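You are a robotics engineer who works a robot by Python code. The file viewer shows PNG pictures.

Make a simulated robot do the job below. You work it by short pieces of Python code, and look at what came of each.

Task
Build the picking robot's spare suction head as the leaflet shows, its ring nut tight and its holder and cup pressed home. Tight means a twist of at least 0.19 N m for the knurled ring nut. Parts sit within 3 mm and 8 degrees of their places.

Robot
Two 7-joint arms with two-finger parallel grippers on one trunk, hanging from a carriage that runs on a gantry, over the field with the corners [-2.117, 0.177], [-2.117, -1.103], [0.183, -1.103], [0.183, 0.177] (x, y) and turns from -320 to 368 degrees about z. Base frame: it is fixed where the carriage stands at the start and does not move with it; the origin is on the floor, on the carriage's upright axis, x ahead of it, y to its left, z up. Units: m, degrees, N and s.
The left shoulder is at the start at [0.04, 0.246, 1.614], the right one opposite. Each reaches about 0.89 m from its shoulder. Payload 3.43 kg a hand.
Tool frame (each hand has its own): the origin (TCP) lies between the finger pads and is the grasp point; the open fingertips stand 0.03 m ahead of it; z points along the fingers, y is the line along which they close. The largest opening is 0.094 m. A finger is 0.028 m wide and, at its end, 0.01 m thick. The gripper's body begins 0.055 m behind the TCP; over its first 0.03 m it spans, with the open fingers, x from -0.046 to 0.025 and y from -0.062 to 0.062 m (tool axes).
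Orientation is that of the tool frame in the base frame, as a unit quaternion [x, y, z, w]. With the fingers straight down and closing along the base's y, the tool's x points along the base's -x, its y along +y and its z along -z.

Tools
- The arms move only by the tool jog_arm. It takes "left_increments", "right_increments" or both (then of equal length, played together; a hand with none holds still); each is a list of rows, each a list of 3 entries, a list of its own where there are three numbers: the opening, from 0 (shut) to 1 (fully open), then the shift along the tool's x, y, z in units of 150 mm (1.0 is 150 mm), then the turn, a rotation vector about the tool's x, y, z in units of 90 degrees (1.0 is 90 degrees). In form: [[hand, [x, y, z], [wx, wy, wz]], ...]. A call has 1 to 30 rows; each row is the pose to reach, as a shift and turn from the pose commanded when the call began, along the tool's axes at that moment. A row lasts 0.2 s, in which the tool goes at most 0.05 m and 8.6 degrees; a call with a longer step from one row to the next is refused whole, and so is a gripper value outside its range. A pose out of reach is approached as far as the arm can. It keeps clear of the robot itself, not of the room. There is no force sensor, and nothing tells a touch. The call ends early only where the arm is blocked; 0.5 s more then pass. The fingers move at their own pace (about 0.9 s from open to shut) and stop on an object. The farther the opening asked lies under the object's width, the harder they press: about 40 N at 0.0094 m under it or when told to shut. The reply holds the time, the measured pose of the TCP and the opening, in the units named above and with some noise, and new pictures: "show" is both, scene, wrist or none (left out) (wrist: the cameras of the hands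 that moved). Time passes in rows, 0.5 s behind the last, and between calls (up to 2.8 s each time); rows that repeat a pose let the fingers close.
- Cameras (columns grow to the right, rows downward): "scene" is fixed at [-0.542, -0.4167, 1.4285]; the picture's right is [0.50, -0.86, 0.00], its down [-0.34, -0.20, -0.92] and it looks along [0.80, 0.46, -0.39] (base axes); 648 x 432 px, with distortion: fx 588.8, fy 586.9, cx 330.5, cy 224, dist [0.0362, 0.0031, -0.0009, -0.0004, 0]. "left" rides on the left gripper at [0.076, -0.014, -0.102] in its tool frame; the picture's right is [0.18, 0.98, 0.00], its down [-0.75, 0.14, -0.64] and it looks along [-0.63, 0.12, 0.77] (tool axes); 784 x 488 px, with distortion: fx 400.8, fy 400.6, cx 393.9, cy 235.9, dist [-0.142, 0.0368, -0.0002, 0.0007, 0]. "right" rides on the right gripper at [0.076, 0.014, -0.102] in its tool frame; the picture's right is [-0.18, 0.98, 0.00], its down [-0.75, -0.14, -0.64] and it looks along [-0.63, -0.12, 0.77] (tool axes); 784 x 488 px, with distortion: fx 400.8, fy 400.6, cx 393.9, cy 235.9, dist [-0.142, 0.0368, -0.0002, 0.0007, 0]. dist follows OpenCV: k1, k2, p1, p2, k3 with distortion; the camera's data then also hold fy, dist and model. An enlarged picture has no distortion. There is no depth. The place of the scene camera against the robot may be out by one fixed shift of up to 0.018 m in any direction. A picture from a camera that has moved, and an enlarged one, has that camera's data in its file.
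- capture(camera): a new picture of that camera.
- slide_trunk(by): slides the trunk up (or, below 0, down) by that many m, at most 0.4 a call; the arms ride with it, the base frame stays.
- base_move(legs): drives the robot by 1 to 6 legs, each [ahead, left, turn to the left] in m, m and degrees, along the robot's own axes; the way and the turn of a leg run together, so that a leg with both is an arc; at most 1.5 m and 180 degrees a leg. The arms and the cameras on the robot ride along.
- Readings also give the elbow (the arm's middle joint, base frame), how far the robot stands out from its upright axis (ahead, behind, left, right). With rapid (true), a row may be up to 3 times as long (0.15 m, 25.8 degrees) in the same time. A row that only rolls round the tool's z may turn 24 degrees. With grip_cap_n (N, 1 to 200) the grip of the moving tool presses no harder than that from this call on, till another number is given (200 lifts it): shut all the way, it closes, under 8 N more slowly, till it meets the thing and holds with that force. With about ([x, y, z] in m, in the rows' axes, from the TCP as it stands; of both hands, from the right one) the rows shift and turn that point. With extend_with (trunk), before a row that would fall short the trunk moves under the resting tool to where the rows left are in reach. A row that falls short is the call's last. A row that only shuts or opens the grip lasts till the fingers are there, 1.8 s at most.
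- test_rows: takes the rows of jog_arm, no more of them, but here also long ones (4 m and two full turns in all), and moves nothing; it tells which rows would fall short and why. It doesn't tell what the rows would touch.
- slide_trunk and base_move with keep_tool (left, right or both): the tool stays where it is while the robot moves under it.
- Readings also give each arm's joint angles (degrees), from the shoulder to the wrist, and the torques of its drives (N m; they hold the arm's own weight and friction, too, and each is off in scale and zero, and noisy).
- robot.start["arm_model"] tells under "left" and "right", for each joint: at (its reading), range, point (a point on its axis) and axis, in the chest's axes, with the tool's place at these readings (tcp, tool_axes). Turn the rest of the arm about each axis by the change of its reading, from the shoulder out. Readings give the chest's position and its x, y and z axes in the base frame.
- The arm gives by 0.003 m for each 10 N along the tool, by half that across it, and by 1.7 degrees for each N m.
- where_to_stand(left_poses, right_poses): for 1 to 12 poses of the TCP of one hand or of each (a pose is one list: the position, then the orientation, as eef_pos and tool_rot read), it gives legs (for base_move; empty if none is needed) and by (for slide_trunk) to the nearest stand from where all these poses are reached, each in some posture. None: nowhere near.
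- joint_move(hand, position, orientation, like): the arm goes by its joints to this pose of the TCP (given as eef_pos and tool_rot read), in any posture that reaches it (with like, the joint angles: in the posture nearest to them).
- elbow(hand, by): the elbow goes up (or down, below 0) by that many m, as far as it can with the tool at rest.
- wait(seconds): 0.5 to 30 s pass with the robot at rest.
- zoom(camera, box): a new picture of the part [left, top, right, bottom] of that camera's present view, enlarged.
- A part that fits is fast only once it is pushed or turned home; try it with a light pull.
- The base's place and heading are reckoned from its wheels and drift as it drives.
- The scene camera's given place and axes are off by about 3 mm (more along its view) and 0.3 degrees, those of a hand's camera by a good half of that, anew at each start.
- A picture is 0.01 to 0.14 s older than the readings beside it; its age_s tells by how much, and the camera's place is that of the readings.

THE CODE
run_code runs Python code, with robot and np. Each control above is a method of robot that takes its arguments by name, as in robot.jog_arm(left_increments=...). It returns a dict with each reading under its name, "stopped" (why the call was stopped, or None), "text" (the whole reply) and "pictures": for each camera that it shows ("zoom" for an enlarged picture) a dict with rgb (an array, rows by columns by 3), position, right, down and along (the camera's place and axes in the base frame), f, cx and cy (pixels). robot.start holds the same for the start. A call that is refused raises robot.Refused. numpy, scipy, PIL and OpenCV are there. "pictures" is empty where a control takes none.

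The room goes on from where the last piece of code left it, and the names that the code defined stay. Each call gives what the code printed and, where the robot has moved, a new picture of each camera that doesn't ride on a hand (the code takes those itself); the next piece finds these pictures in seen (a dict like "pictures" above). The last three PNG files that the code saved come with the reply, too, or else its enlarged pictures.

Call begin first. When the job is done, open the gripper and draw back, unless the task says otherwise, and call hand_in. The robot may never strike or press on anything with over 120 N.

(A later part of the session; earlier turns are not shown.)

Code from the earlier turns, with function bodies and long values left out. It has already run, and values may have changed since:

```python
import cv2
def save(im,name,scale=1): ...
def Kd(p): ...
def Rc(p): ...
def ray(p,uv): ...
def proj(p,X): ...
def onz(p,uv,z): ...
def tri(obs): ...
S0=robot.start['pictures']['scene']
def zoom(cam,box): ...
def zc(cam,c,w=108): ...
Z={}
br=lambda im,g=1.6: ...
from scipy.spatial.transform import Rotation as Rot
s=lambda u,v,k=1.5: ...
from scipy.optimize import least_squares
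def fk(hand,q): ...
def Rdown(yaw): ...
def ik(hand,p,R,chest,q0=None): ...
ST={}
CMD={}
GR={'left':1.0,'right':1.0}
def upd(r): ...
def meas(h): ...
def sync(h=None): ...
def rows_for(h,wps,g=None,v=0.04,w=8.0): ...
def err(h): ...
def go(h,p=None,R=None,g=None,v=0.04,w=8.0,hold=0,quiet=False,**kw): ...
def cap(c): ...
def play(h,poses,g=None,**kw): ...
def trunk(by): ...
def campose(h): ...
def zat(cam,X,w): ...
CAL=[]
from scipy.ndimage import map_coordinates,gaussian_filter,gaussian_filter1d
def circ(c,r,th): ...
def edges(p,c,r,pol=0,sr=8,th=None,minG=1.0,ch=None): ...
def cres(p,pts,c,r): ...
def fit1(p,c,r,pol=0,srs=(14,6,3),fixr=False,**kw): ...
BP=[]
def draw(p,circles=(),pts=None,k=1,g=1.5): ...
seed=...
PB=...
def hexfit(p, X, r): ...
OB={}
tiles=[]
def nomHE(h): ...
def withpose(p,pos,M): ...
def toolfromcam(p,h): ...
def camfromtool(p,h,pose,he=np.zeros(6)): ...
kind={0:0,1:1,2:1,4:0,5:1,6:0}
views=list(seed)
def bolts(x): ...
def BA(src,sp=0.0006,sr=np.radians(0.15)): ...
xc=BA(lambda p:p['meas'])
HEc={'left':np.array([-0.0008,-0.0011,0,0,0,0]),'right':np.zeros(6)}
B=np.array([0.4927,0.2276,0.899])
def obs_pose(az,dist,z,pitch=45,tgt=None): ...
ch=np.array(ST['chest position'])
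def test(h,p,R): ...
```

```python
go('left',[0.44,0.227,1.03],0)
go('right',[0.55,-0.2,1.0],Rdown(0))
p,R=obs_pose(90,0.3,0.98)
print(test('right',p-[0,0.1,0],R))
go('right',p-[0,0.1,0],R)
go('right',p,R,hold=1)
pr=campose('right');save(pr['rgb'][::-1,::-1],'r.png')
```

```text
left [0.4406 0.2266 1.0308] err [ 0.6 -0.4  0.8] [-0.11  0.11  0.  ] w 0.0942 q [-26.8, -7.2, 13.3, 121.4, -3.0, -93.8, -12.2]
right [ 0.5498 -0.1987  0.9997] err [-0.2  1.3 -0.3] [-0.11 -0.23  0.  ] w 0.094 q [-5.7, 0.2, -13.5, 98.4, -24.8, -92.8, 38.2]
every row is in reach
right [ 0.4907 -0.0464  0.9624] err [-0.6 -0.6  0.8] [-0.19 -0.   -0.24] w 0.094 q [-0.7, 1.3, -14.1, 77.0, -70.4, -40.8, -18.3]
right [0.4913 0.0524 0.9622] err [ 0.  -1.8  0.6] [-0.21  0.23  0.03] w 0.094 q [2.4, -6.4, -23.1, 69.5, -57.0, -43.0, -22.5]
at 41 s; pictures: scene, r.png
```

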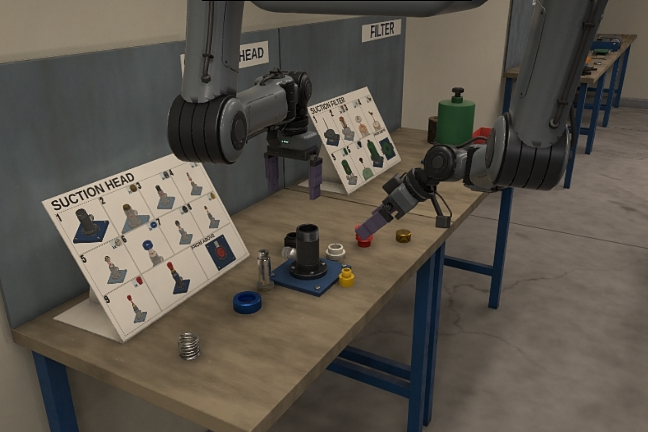

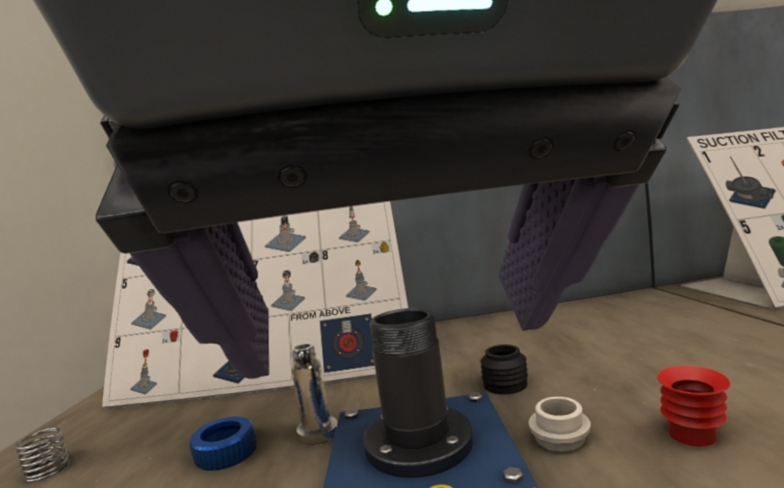

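```python
Pb=bolts(xc[6:13])
obsS=[(Z['E'],0,s(460,476)),(Z['E'],2,s(699,279)),(Z['E'],4,s(411,346)),(Z['E'],6,s(513,265)),(Z['E'],5,s(241,300))]
cS,rS,ptsS,fr=fit1(Z['A'],onz(Z['A'],s(552,127),0.899),0.0216,pol=1,srs=(5,3));print(cS,rS,fr)
def shifted(p,d): return withpose(p,p['position']+d,Rc(p))
def f(d): return np.concatenate([proj(shifted(p,d),Pb[k])-uv for p,k,uv in obsS]+[proj(shifted(Z['A'],d),B)-proj(Z['A'],cS),d/0.012])
o=least_squares(f,np.zeros(3),x_scale=.001);DS=o.x;print(DS,o.fun.round(1))
def fix(p,cam):
    if cam=='scene': return shifted(p,DS)
    pp,R=toolfromcam(p,cam)
    if cam in CMD:
        pm,Rm=meas(cam); pp=(pp+pm)/2; R=Rot.from_matrix([R,Rm]).mean().as_matrix()
    return camfromtool(p,cam,(pp,R),HEc[cam])
SC=shifted(S0,DS)
def look(cam,X,size=0.1):
    """zoomed, corrected picture about X, 'size' m high"""
    p=SC if cam=='scene' else fix(cap(cam),cam)
    W,H=(648,432) if cam=='scene' else (784,488)
    d=(np.array(X)-p['position'])@p['along']
    w=min(max(size*p['f']/d*W/H,W/6),W-2)
    return fix(zc(cam,proj(p,np.array(X,float)),w),cam)
def side(p,X,hw=0.04,z0=None,z1=None,k=6,g=1.6,grid=True,prof=None):
    """picture laid on the upright plane through X that faces the camera; k px per mm"""
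    X=np.array(X,float);d=X-p['position'];d[2]=0;d/=np.linalg.norm(d);u=np.array([d[1],-d[0],0])
    z0=X[2]-0.04 if z0 is None else z0;z1=X[2]+0.04 if z1 is None else z1
    us=np.arange(-hw,hw,0.001/k);zs_=np.arange(z1,z0,-0.001/k)
    U,ZZ=np.meshgrid(us,zs_);P=np.r_[X[:2],0]+U[...,None]*u+ZZ[...,None]*np.array([0,0,1])
    c=(P-p['position'])@Rc(p).T
    if 'dist' in p: uv=proj(p,P.reshape(-1,3)).reshape(*U.shape,2)
    else: uv=np.stack([p['f']*c[...,0]/c[...,2]+p['cx'],p['f']*c[...,1]/c[...,2]+p['cy']],-1)
    im=cv2.remap(p['rgb'],uv[...,0].astype('float32'),uv[...,1].astype('float32'),cv2.INTER_CUBIC)
    im=np.clip(255*(im/255.)**0.8*g/1.2,0,255).astype('uint8')
    if grid:
        ov=im.copy()
        for m in range(-int(hw*100)*10,int(hw*100)*10+1,10):
            x=int(round((m/1000+hw)*1000*k));cv2.line(ov,(x,0),(x,im.shape[0]),(0,255,255) if m else (255,0,255),1)
        for m in range(int(np.ceil(z0*100))*10,int(z1*100)*10+1,10):
            y=int(round((z1-m/1000)*1000*k));cv2.line(ov,(0,y),(im.shape[1],y),(0,255,255),1)
        im=cv2.addWeighted(ov,0.4,im,0.6,0)
        for m in range(int(np.ceil(z0*100))*10,int(z1*100)*10+1,10):
            y=int(round((z1-m/1000)*1000*k));cv2.putText(im,str(m),(2,y-2),0,0.42,(255,255,255),1,cv2.LINE_AA)
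    return im
PRf=fix(pr,'right')
fl=lambda u,v:(783-u,487-v)
ZS={n:shifted(p,DS) for n,p in Z.items()}
t=lambda u,v:s(u%972,v%654)
PT={}
for n,a_,b_ in [('rod',(ZS['A'],t(156,333)),fl(303,347)),('white',(ZS['A'],t(805,294)),fl(558,407)),('red',(ZS['B'],t(1408,175)),fl(694,380)),('ring',(ZS['C'],t(412,1096)),fl(222,431)),('spring',(ZS['D'],t(1440,920)),fl(40,438)),('boot',(ZS['A'],t(427,188)),fl(502,351)),('body',(ZS['A'],t(552,127)),fl(402,318))]:
    PT[n],e=tri([a_,(PRf,b_)]);print(n,PT[n].round(4),e)
PT['yellow']=tri([(ZS['A'],t(905,506)),(CAL[4],(266,417)),(CAL[5],(493,432)),(CAL[6],(603,371))])[0]
PT['filt']=onz(ZS['B'],t(1759,208),0.805);print(PT)
ims=[side(ZS[z_],PT[n],0.04,0.765,0.91,k=5) for n,z_ in [('filt','B'),('spring','D'),('rod','C'),('white','B'),('body','A')]]
save(np.hstack(ims),'s1.png')
ims=[side(ZS[z_],PT[n],0.04,0.765,0.85,k=6) for n,z_ in [('ring','C'),('boot','A'),('yellow','E'),('red','B')]]
save(np.hstack(ims),'s2.png')
```

```text
[0.48623007 0.24167712 0.899     ] 0.020368815826194434 0.72
[-0.00114612 -0.01836375  0.00346683] [-2.   0.7 -0.   1.5 -0.5 -0.7  0.7  0.6  0.6 -1.2  1.3 -0.8 -0.1 -1.5  0.3]
rod [0.4001 0.2852 0.8664] [array([-0.2,  0. ]), array([ 0., -0.])]
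white [0.6119 0.222  0.8057] [array([-0.2, -0.1]), array([ 0. , -0.1])]
red [0.7134 0.1935 0.823 ] [array([-0.1,  0.8]), array([-0. ,  0.4])]
ring [0.3119 0.2683 0.7969] [array([-1.3, -2.9]), array([ 0.2, -1.3])]
spring [0.1241 0.2589 0.8082] [array([-2. , -4.1]), array([ 0.6, -1.5])]
boot [0.5992 0.3384 0.8157] [array([0. , 1.9]), array([-0.1,  0.7])]
body [0.4951 0.2294 0.8977] [array([-0.1,  1.2]), array([-0.1,  0.5])]
{'rod': array([0.40008191, 0.28519643, 0.86638944]), 'white': array([0.61187459, 0.22203192, 0.80569072]), 'red': array([0.71340018, 0.19351883, 0.82303244]), 'ring': array([0.31194049, 0.26831428, 0.79693823]), 'spring': array([0.12409082, 0.25887331, 0.80820571]), 'boot': array([0.59915416, 0.3384342 , 0.81567496]), 'body': array([0.49511399, 0.22940604, 0.89770259]), 'yellow': array([0.50206737, 0.13032741, 0.81291512]), 'filt': array([0.78122765, 0.11257323, 0.805     ])}
at 41 s; pictures: s1.png, s2.png
```

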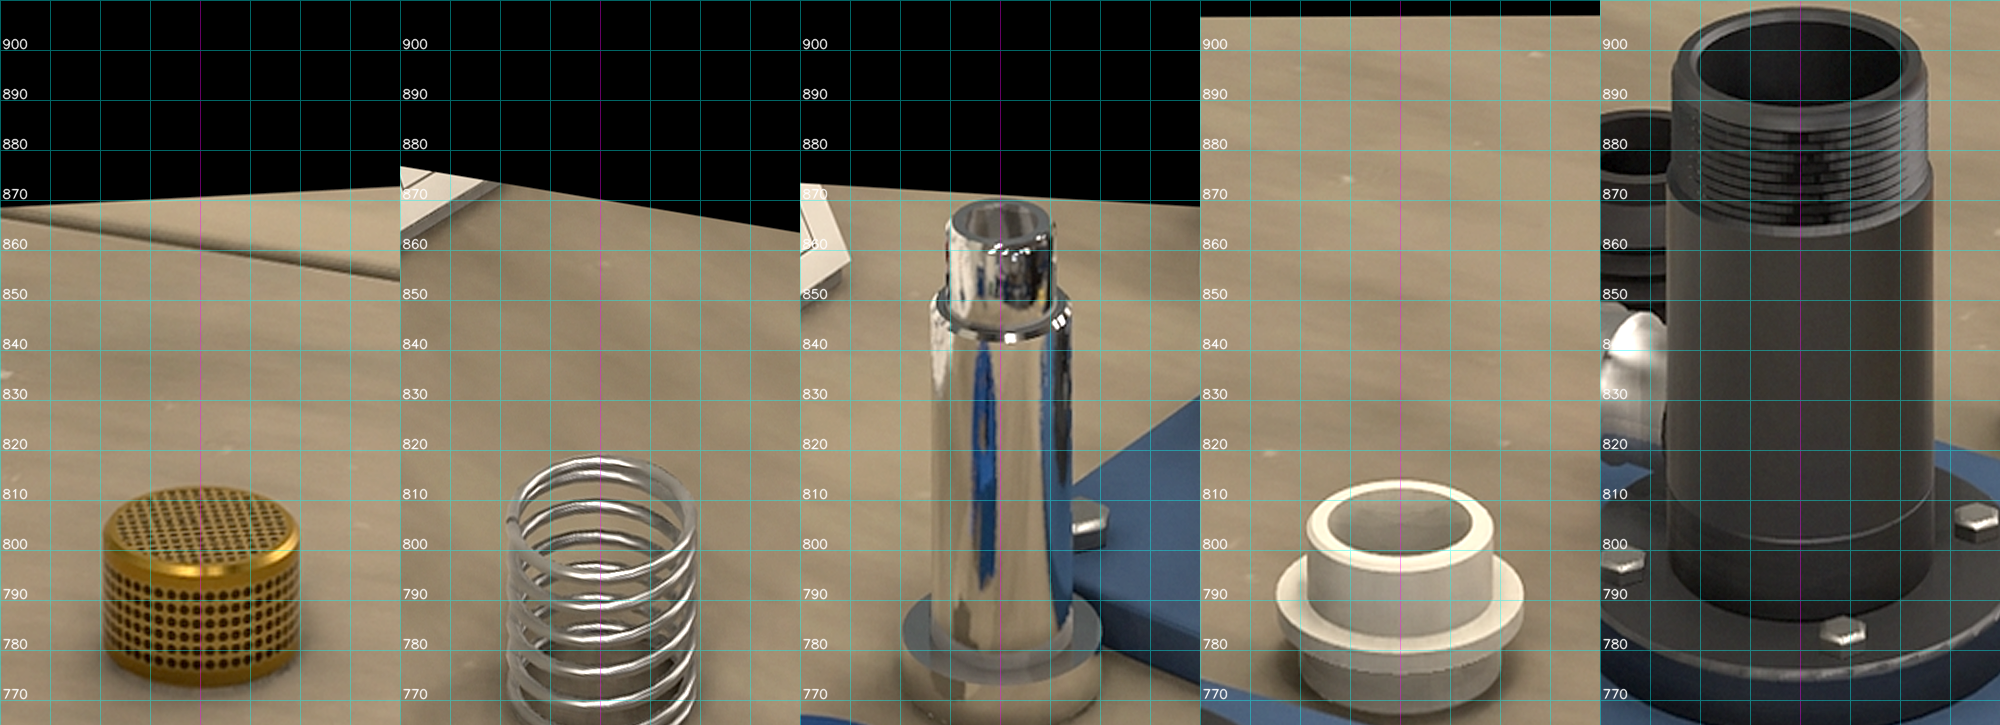

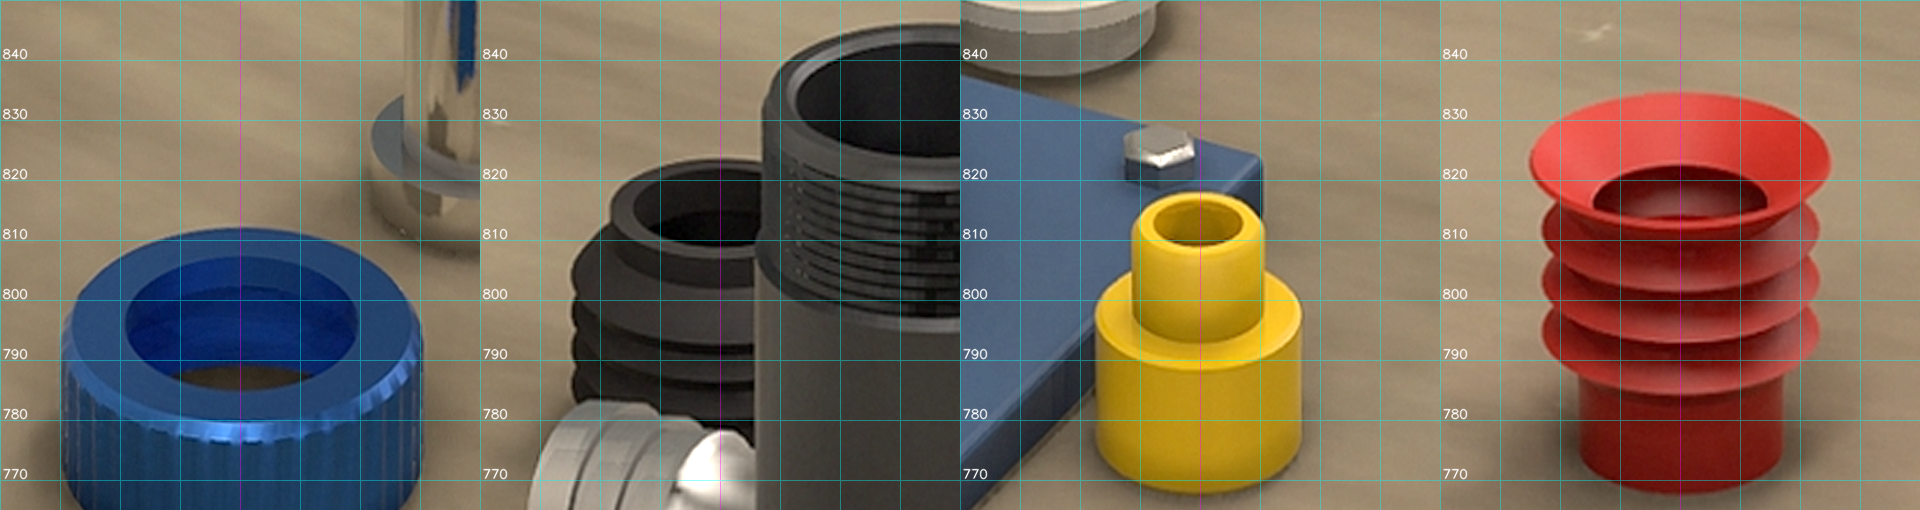

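```python
TZ=0.7765
go('left',[B[0],B[1],0.96],0,hold=2)
pz=look('right',[B[0],B[1],0.93],0.12); ps=look('scene',[B[0],B[1],0.93],0.12)
save(np.hstack([side(pz,B,0.07,0.87,1.0,k=6),side(ps,B,0.07,0.87,1.0,k=6)]),'s1.png')
go('left',[B[0],B[1],1.02],0)
pO,RO=obs_pose(90,0.3,0.98)
go('right',pO+[0,-0.2,0.08],RO)
for cz in (1.40,1.36,1.33):
    for z_ in (0.815,0.88,0.93):
        print(cz,z_,ik('left',np.array([0.79,0.116,z_]),Rdown(0),np.array([0.175,-0.074,cz])))
```

```text
left [0.4945 0.2281 0.9606] err [1.8 0.5 0.6] [-0.11  0.11 -0.23] w 0.0942 q [-17.3, -3.5, 11.4, 103.1, -2.2, -85.6, -9.9]
left [0.4935 0.2277 1.0215] err [0.8 0.1 1.5] [-0.11  0.11 -0.11] w 0.0942 q [-18.1, -4.1, 11.5, 113.5, -2.3, -95.0, -10.1]
right [ 0.4912 -0.1464  1.0421] err [-0.1 -0.6  0.5] [-0.05  0.15 -0.18] w 0.094 q [1.8, 24.3, -21.1, 98.5, -78.8, -22.7, 7.8]
1.4 0.815 (array([ 45.,  -4.,  -4.,  21.,  -1., -66.,   6.]), 0.0, array([0.48, 0.15, 1.18]))
1.4 0.88 (array([ 35.,  -3.,  -5.,  48.,  -1., -83.,   7.]), 0.0, array([0.44, 0.15, 1.14]))
1.4 0.93 (array([ 34.,  -3.,  -4.,  58.,  -1., -92.,   6.]), 0.0, array([0.43, 0.15, 1.14]))
1.36 0.815 (array([ 37.,  -3.,  -5.,  41.,  -1., -78.,   7.]), 0.0, array([0.44, 0.15, 1.11]))
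1.36 0.88 (array([ 34.,  -3.,  -4.,  56.,  -1., -91.,   7.]), 0.0, array([0.43, 0.15, 1.1 ]))
1.36 0.93 (array([ 34.,  -3.,  -4.,  64.,  -1., -99.,   6.]), 0.0, array([0.43, 0.15, 1.1 ]))
1.33 0.815 (array([ 35.,  -3.,  -5.,  49.,  -1., -84.,   7.]), 0.0, array([0.44, 0.15, 1.07]))
1.33 0.88 (array([ 34.,  -3.,  -4.,  62.,  -1., -95.,   6.]), 0.0, array([0.43, 0.15, 1.07]))
1.33 0.93 (array([  35.,   -3.,   -4.,   68.,   -1., -103.,    6.]), 0.0, array([0.43, 0.15, 1.07]))
at 45 s; pictures: scene, s1.png
```

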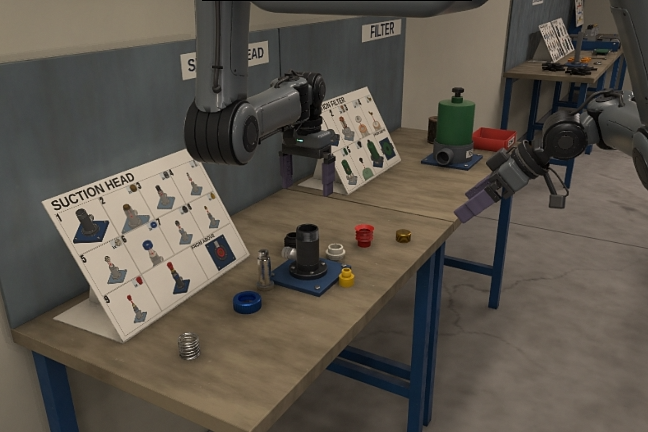

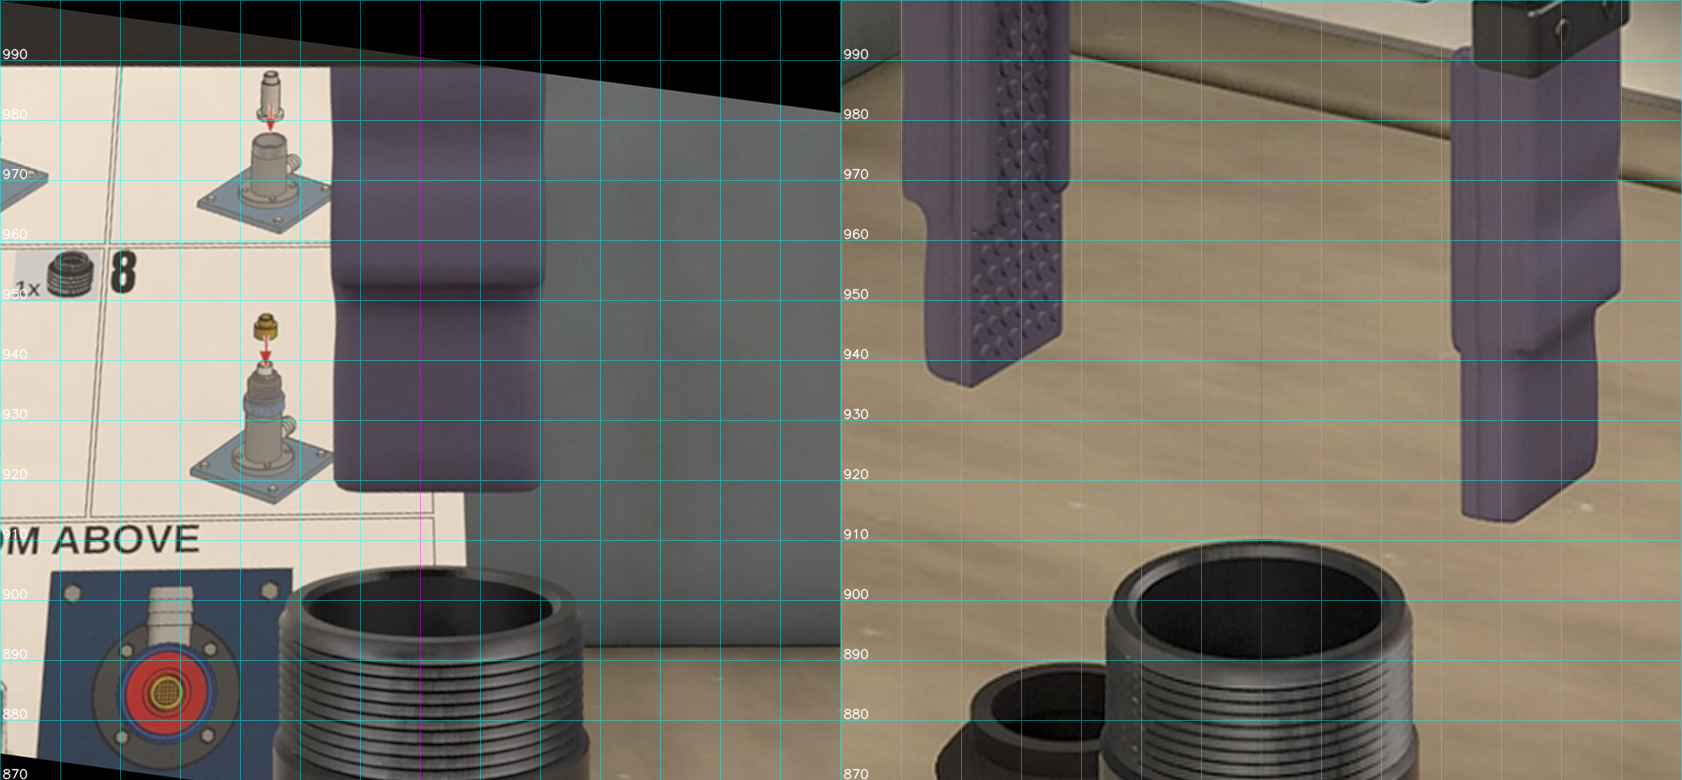

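```python
CMD['left']=(CMD['left'][0]+[0.0011,0.0003,0.0008],CMD['left'][1])
go('left',[0.68,0.13,1.06],0)
trunk(-0.17)
go('left',[0.775,0.116,0.875],0,hold=2)
def top(p,X,hw=0.04,k=8,g=1.6,circles=(),grid=True):
    """picture laid on the level plane through X; base x up, base y left"""
    X=np.array(X,float);us=np.arange(-hw,hw,0.001/k)
    U,V=np.meshgrid(us,us);P=X+np.stack([-V,-U,0*U],-1)
    c=(P-p['position'])@Rc(p).T
    uv=np.stack([p['f']*c[...,0]/c[...,2]+p['cx'],p['f']*c[...,1]/c[...,2]+p['cy']],-1)
    im=cv2.remap(p['rgb'],uv[...,0].astype('float32'),uv[...,1].astype('float32'),cv2.INTER_CUBIC)
    im=np.clip(255*(im/255.)**0.8*g/1.2,0,255).astype('uint8')
    n=hw*1000*k
    for c_,r in circles:
        for th in np.linspace(0,2*np.pi,60,endpoint=False):
            x=n-(c_[1]-X[1]+r*np.sin(th))*1000*k;y=n-(c_[0]-X[0]+r*np.cos(th))*1000*k
            cv2.circle(im,(int(x*8),int(y*8)),9,(0,255,0),-1,cv2.LINE_AA,3)
    if grid:
        ov=im.copy()
        for m in range(-int(hw*100)*10,int(hw*100)*10+1,10):
            x=int(round(n+m*k));col=(0,255,255) if m else (255,0,255)
            cv2.line(ov,(x,0),(x,im.shape[0]),col,1);cv2.line(ov,(0,x),(im.shape[1],x),col,1)
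        im=cv2.addWeighted(ov,0.3,im,0.7,0)
    return im
F=np.array([0.792,0.117,0.8005])
pl=look('left',F,0.09)
save(top(pl,F,circles=[(F,0.0195)]),'s1.png')
```

```text
left [0.6813 0.1308 1.0611] err [1.3 0.8 1.1] [-0.    0.23 -0.11] w 0.0942 q [13.0, -1.1, -5.4, 86.8, 1.1, -100.1, 4.3]
chest [0.1758, -0.0745, 1.3728] (array([ 0.5, -0.3,  0.4]), array([-0.11,  0.  , -0.11])) (array([ 0.9, -1.8,  1.1]), array([-0.05,  0.15, -0.18]))
left [0.7742 0.1163 0.8747] err [-0.8  0.3 -0.3] [-0.11  0.11 -0.23] w 0.0942 q [31.0, -3.2, -5.1, 58.3, 2.9, -89.6, 3.1]
at 51 s; pictures: scene, s1.png
```

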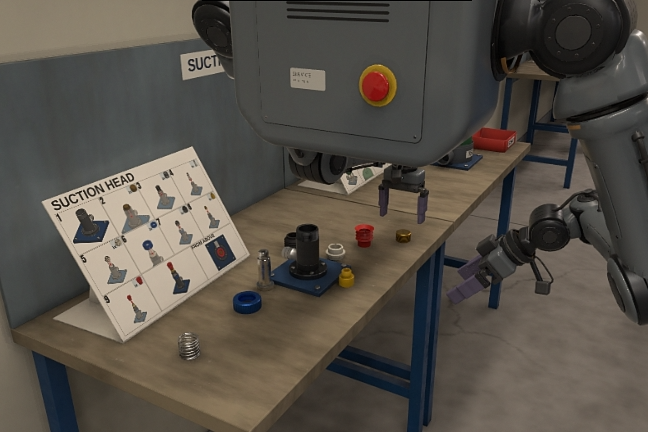

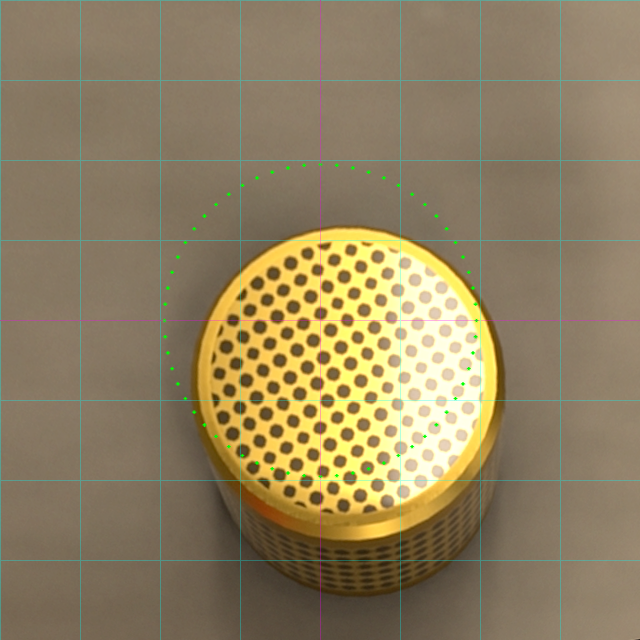

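```python
F=np.array([0.784,0.1135,0.803])
W_=lambda mm:mm/94.
go('left',[F[0],F[1],0.85],0,g=W_(60),hold=2)
go('left',[F[0],F[1],0.822],0,v=0.015,hold=2)
pl=look('left',F,0.08);ps=look('scene',F,0.08)
save(np.hstack([top(pl,F,circles=[(F,0.0187)]),side(ps,F,0.05,0.77,0.85,k=8)]),'s1.png')
```

```text
left [0.7844 0.1133 0.8508] err [ 0.4 -0.2  0.8] [-0.11  0.11 -0.23] w 0.0602 q [34.2, -3.7, -4.8, 49.3, 2.7, -83.8, 3.2]
left [0.7846 0.1124 0.821 ] err [ 0.6 -1.1 -1. ] [-0.11  0.11 -0.23] w 0.0602 q [36.2, -4.0, -4.3, 41.5, 2.4, -77.9, 3.3]
at 53 s; pictures: scene, s1.png
```

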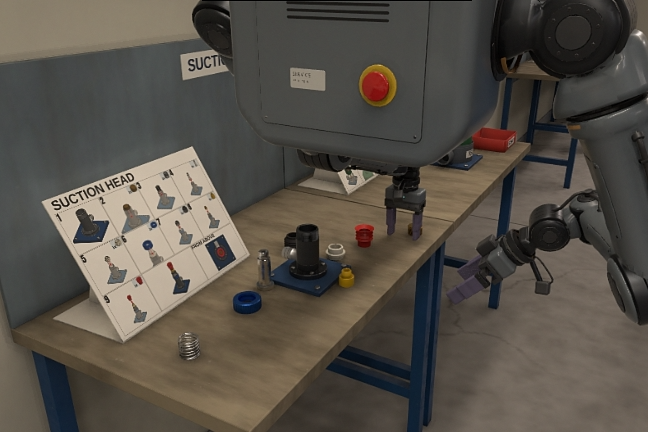

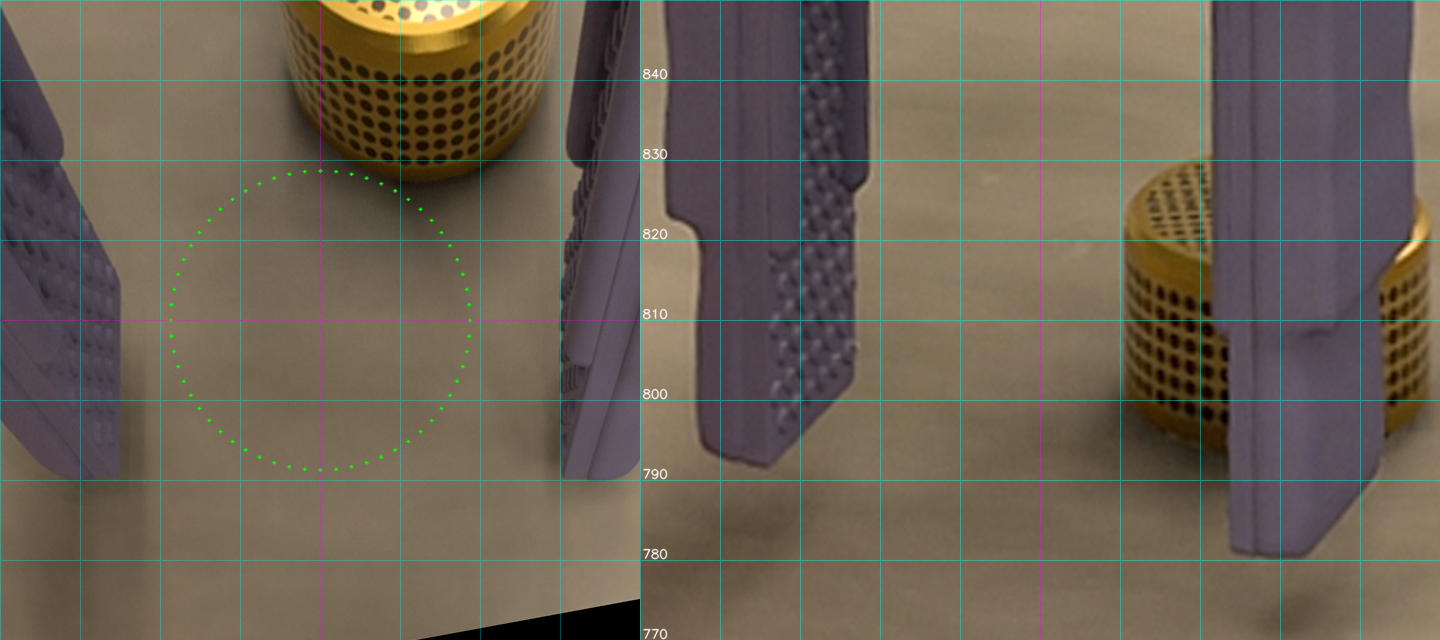

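```python
print(ST['chest position'])
go('left',[F[0],F[1],0.875],0,v=0.015,hold=2)
pl=fix(cap('left'),'left');save(pl['rgb'],'l.png')
z1=look('scene',[0.78,0.115,0.8],0.16)
z2=zc('scene',(400,237))
save(br(np.hstack([Z['F']['rgb'],z2['rgb']])),'s1.png',1.5)
```

```text
[0.1756, -0.0744, 1.3728]
left [0.7848 0.1133 0.8757] err [ 0.8 -0.2  0.7] [-0.11  0.11 -0.11] w 0.0602 q [33.2, -3.5, -5.0, 54.9, 2.8, -88.4, 3.2]
at 54 s; pictures: scene, l.png, s1.png
```

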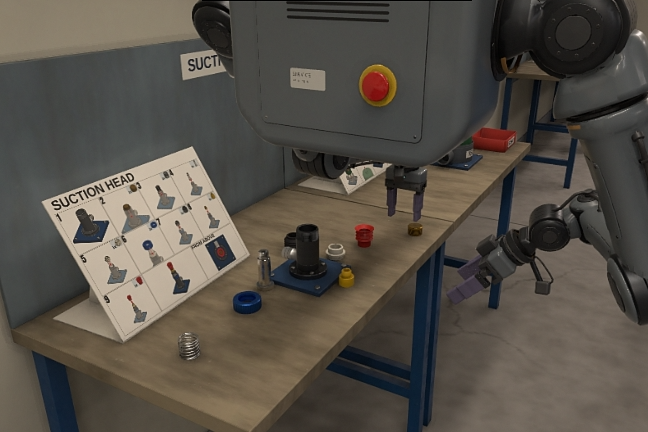

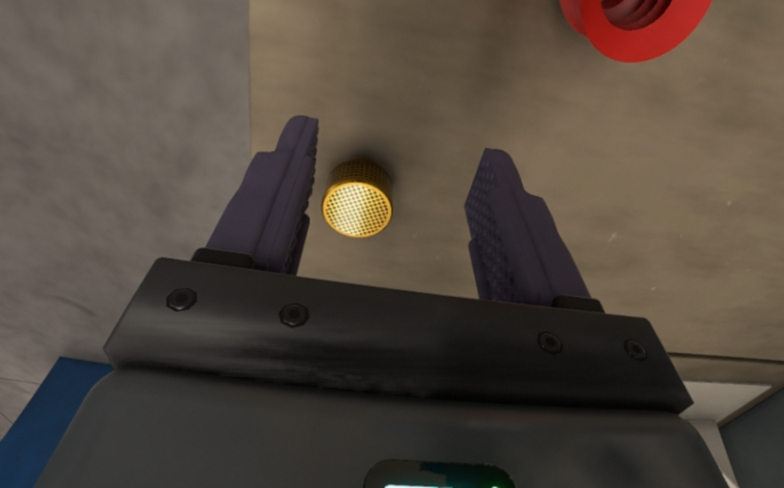

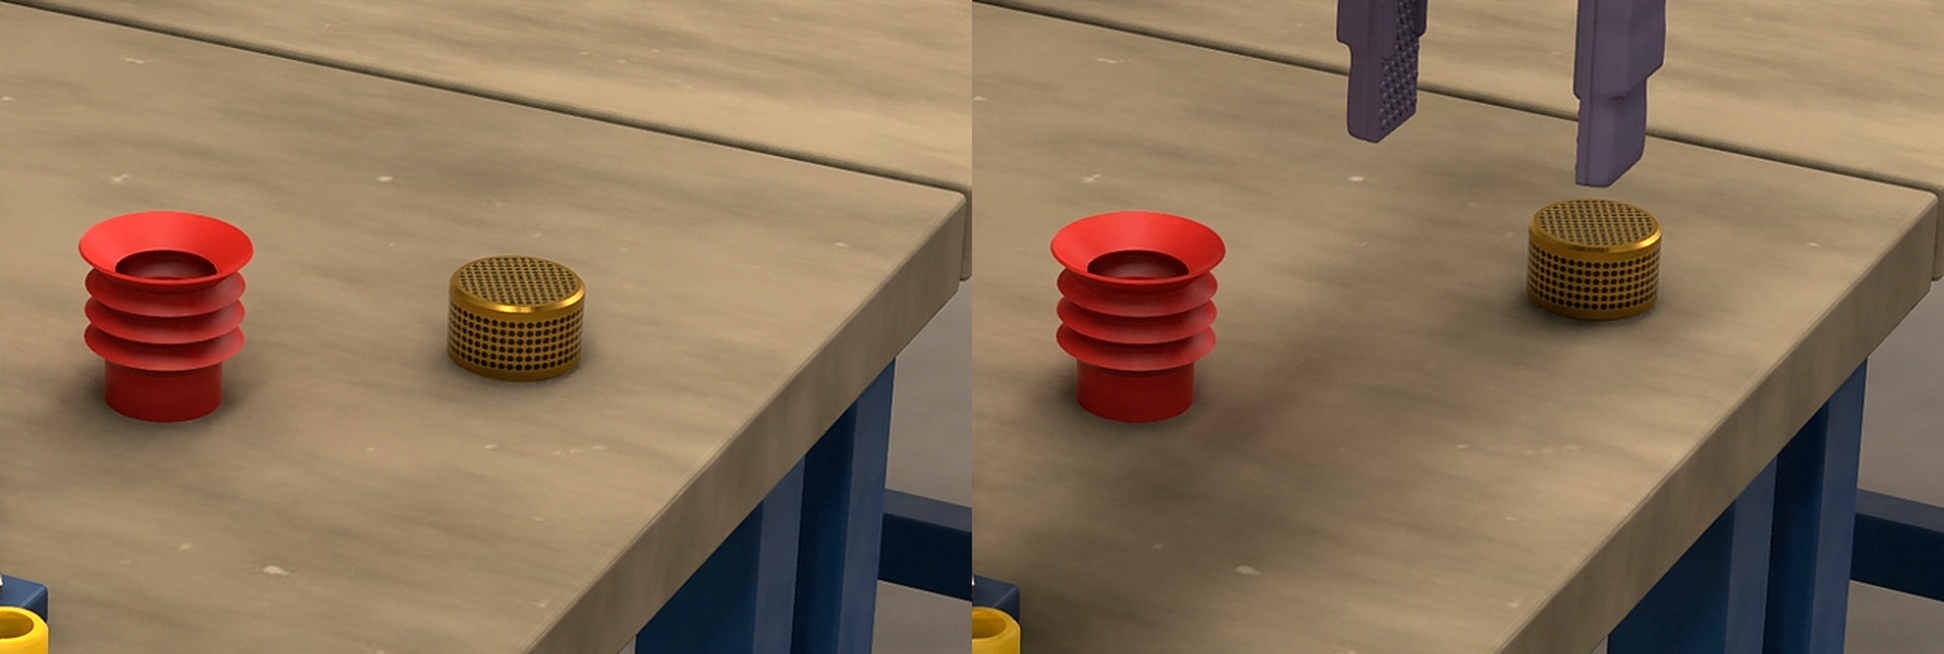

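```python
z2f=shifted(z2,DS)
F,e=tri([(z2f,t(1595,221)),(pl,(357.5,208.5))]);print(F,e)
for cz in (1.32,1.29,1.27):
    for z_ in (0.82,0.875):
        print(cz,z_,ik('left',np.array([F[0],F[1],z_]),Rdown(0),np.array([0.175,-0.074,cz])))
go('right',CMD['right'][0]+[0,-0.02,0.06])
go('left',[0.785,0.113,0.93])
trunk(-0.04)
go('left',[0.82,0.108,0.92])
trunk(-0.045)
pl=look('left',F,0.09)
save(top(pl,F,circles=[(F,0.0187)]),'s1.png')
```

```text
[0.83587128 0.10229292 0.80584727] [array([-0.3,  0.2]), array([-0.1,  0.1])]
1.32 0.82 (array([ 51.,  -5.,  -4.,  24.,  -1., -75.,   7.]), 0.0, array([0.5 , 0.14, 1.13]))
1.32 0.875 (array([ 46.,  -5.,  -4.,  43.,  -1., -88.,   7.]), 0.0, array([0.48, 0.14, 1.11]))
1.29 0.82 (array([ 47.,  -5.,  -4.,  36.,  -1., -83.,   7.]), 0.0, array([0.48, 0.14, 1.08]))
1.29 0.875 (array([ 45.,  -5.,  -4.,  48.,  -1., -94.,   7.]), 0.0, array([0.48, 0.14, 1.07]))
1.27 0.82 (array([ 46.,  -5.,  -4.,  42.,  -1., -87.,   7.]), 0.0, array([0.48, 0.14, 1.06]))
1.27 0.875 (array([ 45.,  -5.,  -4.,  52.,  -1., -97.,   7.]), 0.0, array([0.48, 0.14, 1.05]))
right [ 0.4916 -0.1669  0.9309] err [ 0.3 -1.1 -0.7] [-0.23  0.17 -0.26] w 0.094 q [6.7, 35.8, -27.0, 110.2, -76.8, -14.2, 21.5]
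left [0.7847 0.1145 0.9303] err [-0.3  1.5  0.3] [-0.11  0.11 -0.11] w 0.0602 q [33.1, -3.2, -5.5, 64.0, 3.0, -97.3, 3.2]
chest [0.1758, -0.0734, 1.3346] (array([1.1, 0. , 1.4]), array([-0.11,  0.11, -0.23])) (array([ 0. , -0.7, -0.9]), array([-0.12,  0.08, -0.21]))
left [0.8204 0.1076 0.9219] err [ 0.4 -0.4  1.9] [-0.11  0.11 -0.23] w 0.0602 q [41.1, -4.1, -5.1, 55.2, 3.2, -96.6, 3.2]
chest [0.175, -0.0733, 1.2875] (array([1.7, 0.3, 0.8]), array([-0.11,  0.11, -0.23])) (array([ 0.6, -1.6, -0.7]), array([-0.12,  0.08, -0.21]))
at 59 s; pictures: scene, s1.png
```

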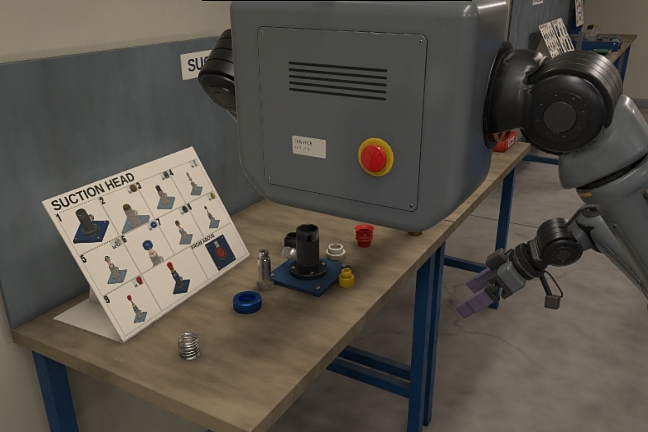

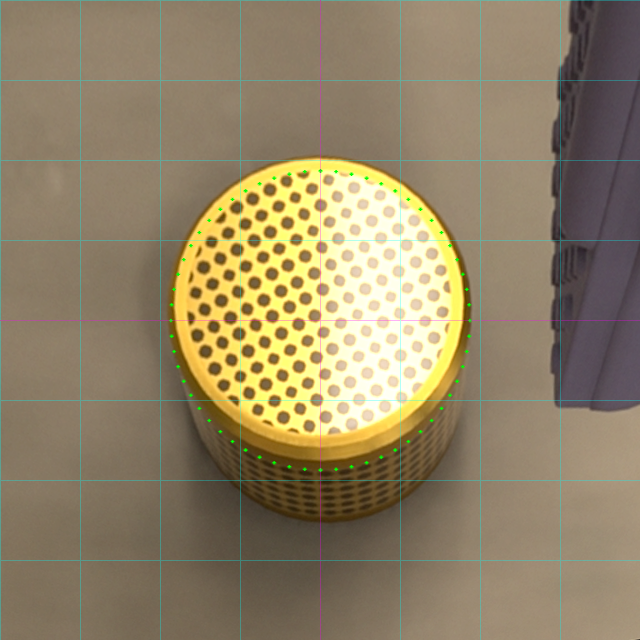

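```python
F=np.array([0.8393,0.1025,0.802])
go('left',[F[0],F[1],0.85],0,hold=1)
pl0=look('left',F,0.08)
c,r,pts,fr=fit1(pl0,F,0.0185,pol=-1,srs=(12,6,3));print(c,r,fr)
if np.linalg.norm(c-F)<0.006 and fr>0.4:
    go('left',[F[0],F[1],0.822],0,v=0.015,hold=2)
pl=look('left',F,0.08)
save(np.hstack([top(pl0,F,circles=[(F,0.0187)]),top(pl,F,circles=[(F,0.0187)])]),'s1.png')
```

```text
left [0.8383 0.1029 0.8497] err [-1.   0.4 -0.3] [-0.11  0.11 -0.11] w 0.0602 q [46.4, -4.8, -4.4, 42.6, 2.1, -89.2, 4.3]
[0.8400121  0.10261754 0.802     ] 0.018451303572027348 0.79
left [0.8396 0.1031 0.8232] err [0.3 0.6 1.2] [-0.11  0.11 -0.23] w 0.0602 q [48.0, -5.0, -4.0, 35.2, 1.9, -83.5, 4.4]
at 61 s; pictures: scene, s1.png
```

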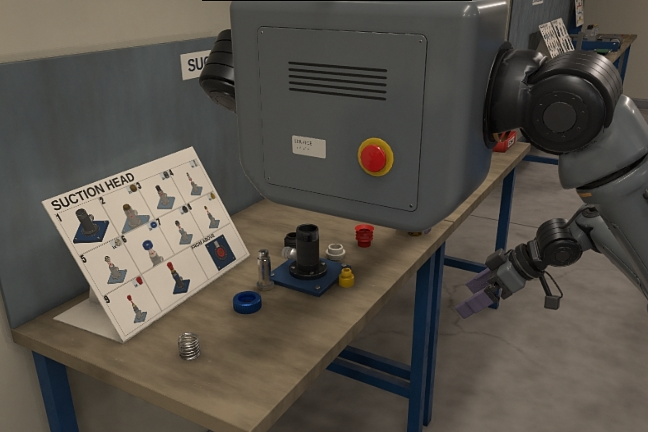

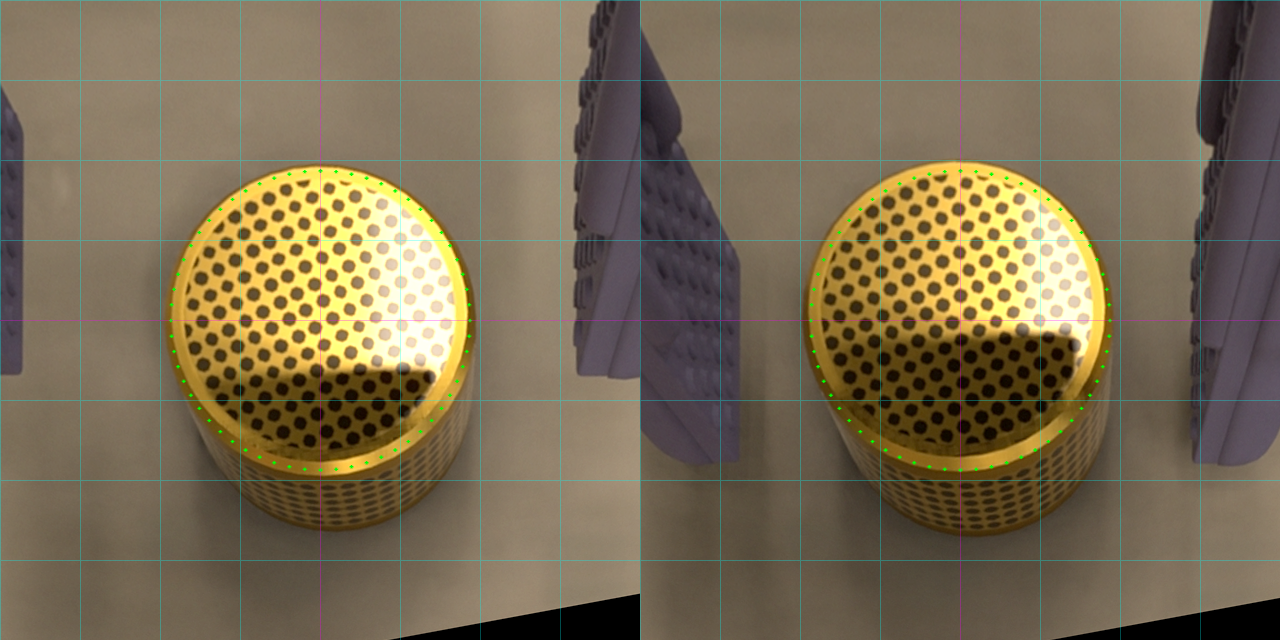

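```python
def grip(h,g,capn=None,n=3):
    kw={} if capn is None else dict(grip_cap_n=capn)
    r=play(h,[CMD[h]]*n,g,**kw);print('width',ST[h+'_grip_width'],'err',*err(h));return r
go('left',[F[0]+0.0008,F[1],0.8215],0,quiet=True)
grip('left',0,15,n=5)
go('left',[F[0],F[1],0.875],v=0.02)
save(cap('left')['rgb'],'l.png')
trunk(0.07)
go('left',[0.72,0.12,0.945],v=0.03)
trunk(0.17)
go('left',[0.6,0.17,1.03],v=0.03)
```

```text
width 0.0382 err [1.  0.1 0.4] [-0.11  0.11 -0.11]
left [0.8384 0.1019 0.8768] err [-0.9 -0.6  1.8] [ 0.34  0.23 -0.23] w 0.0382 q [46.0, -4.7, -5.2, 47.1, 2.4, -93.5, 4.4]
chest [0.1744, -0.0735, 1.357] (array([-0.3, -0.6,  1.8]), array([ 0.34,  0.23, -0.23])) (array([-0.1, -0.6, -2.7]), array([-0.1 ,  0.26, -0.22]))
left [0.7193 0.1211 0.9465] err [-0.7  1.1  1.5] [ 0.23  0.34 -0.23] w 0.0382 q [22.8, -7.6, 6.0, 84.4, -30.1, -109.4, 25.9]
chest [0.176, -0.0743, 1.5278] (array([ 0.2, -0.1,  0.2]), array([ 0.11,  0.34, -0.11])) (array([-0.1, -0.7, -2.1]), array([-0.13,  0.22, -0.15]))
left [0.599  0.1704 1.0315] err [-1.   0.4  1.5] [ 0.11  0.23 -0.11] w 0.0382 q [0.6, -6.1, 11.1, 100.0, -33.2, -101.3, 21.5]
at 74 s; pictures: scene, l.png
```

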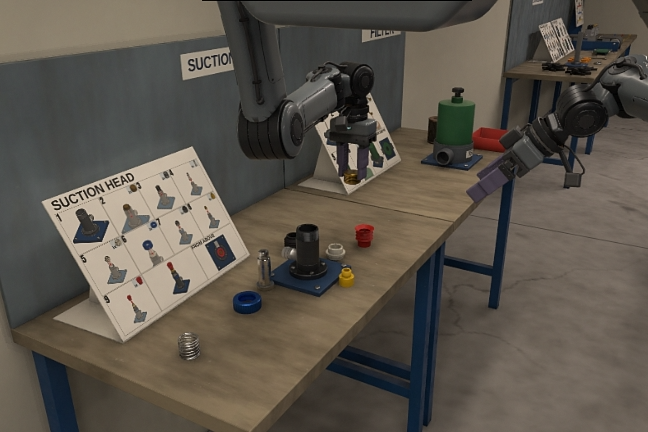

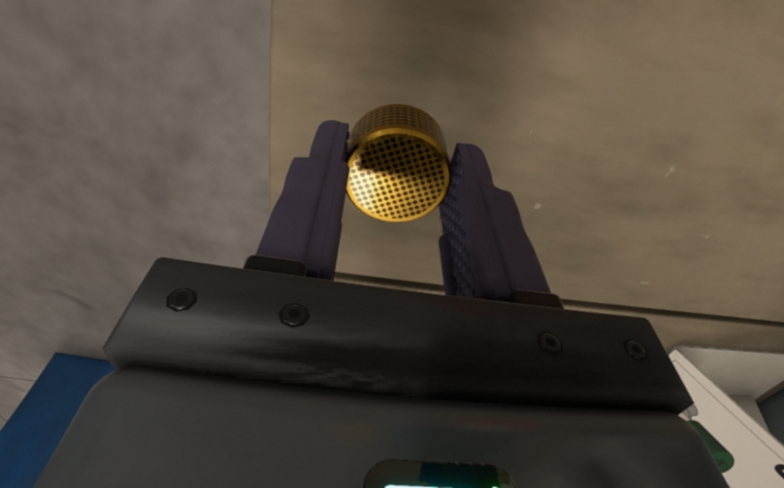

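```python
go('left',[B[0],B[1],1.0],0,v=0.03)
pO,RO=obs_pose(90,0.3,0.96)
go('right',pO+[0,-0.12,0.0],RO);go('right',pO,RO)
go('left',[B[0],B[1],0.952],0,v=0.02,hold=2)
def views2(zc_,hz=0.035,hw=0.04,k=10,name='s1.png',X=None):
    X=B if X is None else X
    global pz,ps
    pz=look('right',[X[0],X[1],zc_],2*hz+0.012); ps=look('scene',[X[0],X[1],zc_],2*hz+0.01)
    im=np.hstack([side(pz,X,hw,zc_-hz,zc_+hz,k=k),side(ps,X,hw,zc_-hz,zc_+hz,k=k)])
    if name: save(im,name)
    return im
views2(0.905);
```

```text
left [0.4926 0.2281 1.0012] err [-0.1  0.5  1.2] [ 0.23 -0.   -0.11] w 0.0382 q [-14.5, -9.7, 23.2, 111.1, -38.9, -95.0, 13.8]
right [ 0.491  -0.0671  0.9401] err [-0.3 -1.3 -1.5] [-0.2   0.15 -0.18] w 0.094 q [10.3, 20.5, -43.6, 80.2, -56.6, -18.0, -1.0]
right [0.4913 0.0531 0.9414] err [ 0.  -1.1 -0.2] [-0.23  0.11 -0.11] w 0.094 q [14.5, 6.2, -50.0, 69.9, -49.4, -23.9, -1.7]
left [0.4921 0.2282 0.952 ] err [-0.6  0.6  0. ] [ 0.34 -0.   -0.11] w 0.0382 q [-16.1, -2.3, 17.1, 103.0, -36.1, -86.1, 18.9]
at 80 s; pictures: scene, s1.png
```

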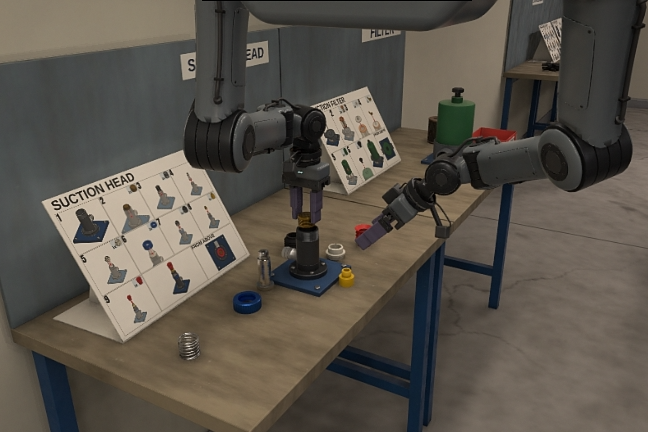

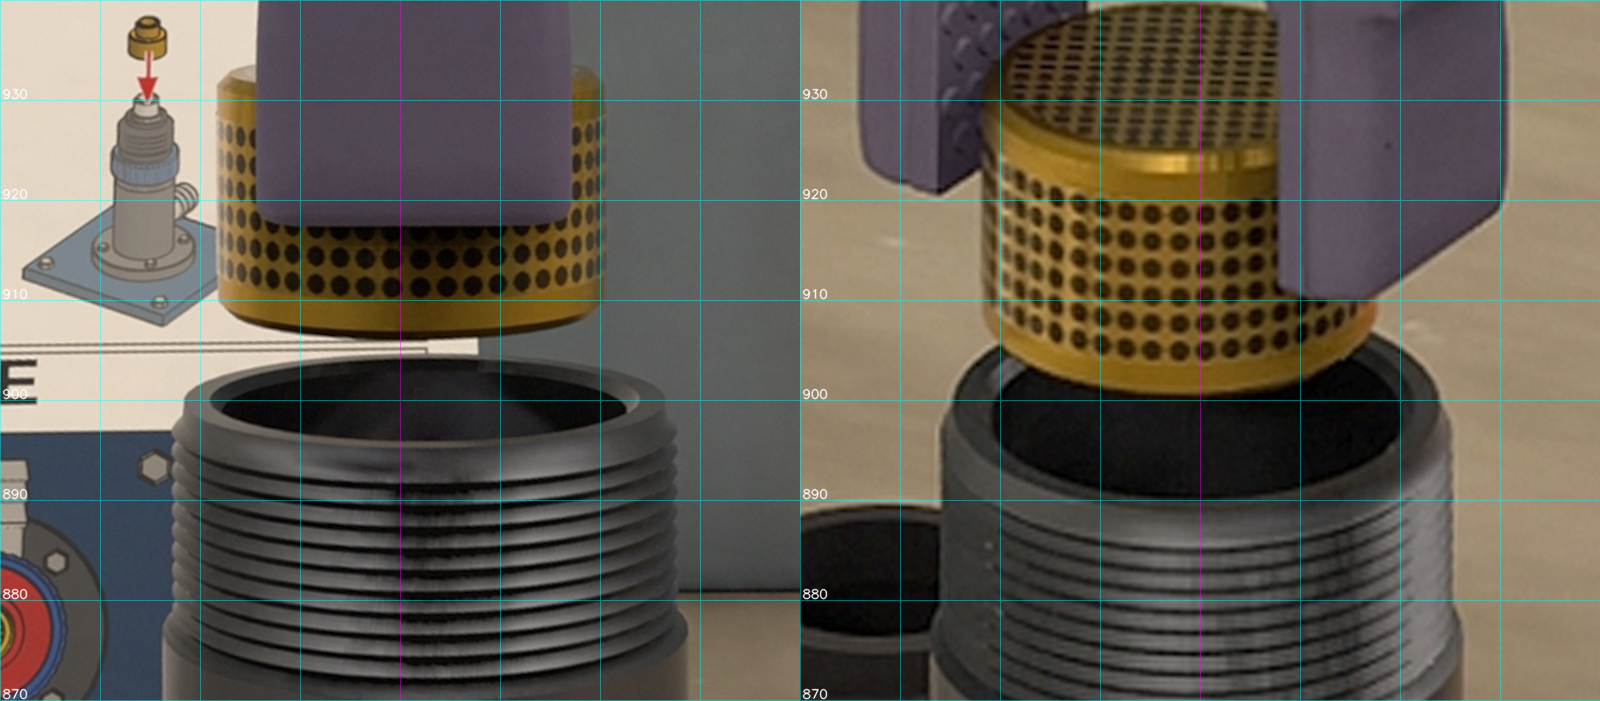

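```python
def udir(p,X=None):
    X=B if X is None else X
    d=np.array(X)-p['position'];d=d[:2]/np.linalg.norm(d[:2]);return np.array([d[1],-d[0]])
def cenz(p,z0,z1,r,X=None,dc=4,dr=0.8):
    X=B if X is None else X
    k=20;hw=0.04
    im=side(p,X,hw,z0,z1,k=k,g=1.2,grid=False).astype(float)
    im=np.log(im+15)
    G=np.linalg.norm(gaussian_filter(im,(6,2,0),order=(0,1,0)),axis=2).mean(0)
    us=np.arange(len(G))/k-hw*1000
    best=(-1,)
    for rr in np.arange(r-dr,r+dr+.01,0.05):
        cs=np.arange(-dc,dc,0.05);sc=np.sqrt(np.interp(cs-rr,us,G)*np.interp(cs+rr,us,G))
        i=sc.argmax()
        if sc[i]>best[0]:best=(sc[i],cs[i],rr)
    return round(best[1],2),round(best[2],2)
def solve2(dR,dS): return np.linalg.solve(np.array([udir(pz),udir(ps)]),[dR,dS])
def offs(held,tgt):
    a1,b1,a2,b2=cenz(pz,*held),cenz(pz,*tgt),cenz(ps,*held),cenz(ps,*tgt)
    d=solve2(b1[0]-a1[0],b2[0]-a2[0]);print('R held',a1,'tgt',b1,'| S held',a2,'tgt',b2,'-> move',d.round(2));return d/1000
BODY=(0.880,0.894,25.3)
d=offs((0.9095,0.912,19.5),BODY)
def nudge(d,dz=0,h='left',v=0.01,hold=2,**kw): return go(h,CMD[h][0]+np.r_[d,dz],v=v,hold=hold,**kw)
nudge([0.00125,-0.0013],-0.005)
views2(0.905);d=offs((0.9045,0.907,19.5),BODY)
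```

```text
R held (np.float64(1.1), np.float64(19.25)) tgt (np.float64(2.3), np.float64(25.1)) | S held (np.float64(-1.4), np.float64(19.1)) tgt (np.float64(-0.45), np.float64(25.65)) -> move [ 1.2  -0.36]
left [0.4934 0.2268 0.9486] err [-0.5  0.5  1.6] [ 0.34 -0.    0.  ] w 0.0382 q [-16.0, -1.4, 16.1, 102.1, -35.6, -85.3, 19.4]
R held (np.float64(2.05), np.float64(19.3)) tgt (np.float64(2.35), np.float64(25.1)) | S held (np.float64(0.2), np.float64(19.2)) tgt (np.float64(-0.45), np.float64(25.7)) -> move [0.3  0.96]
at 81 s; pictures: scene, s1.png
```

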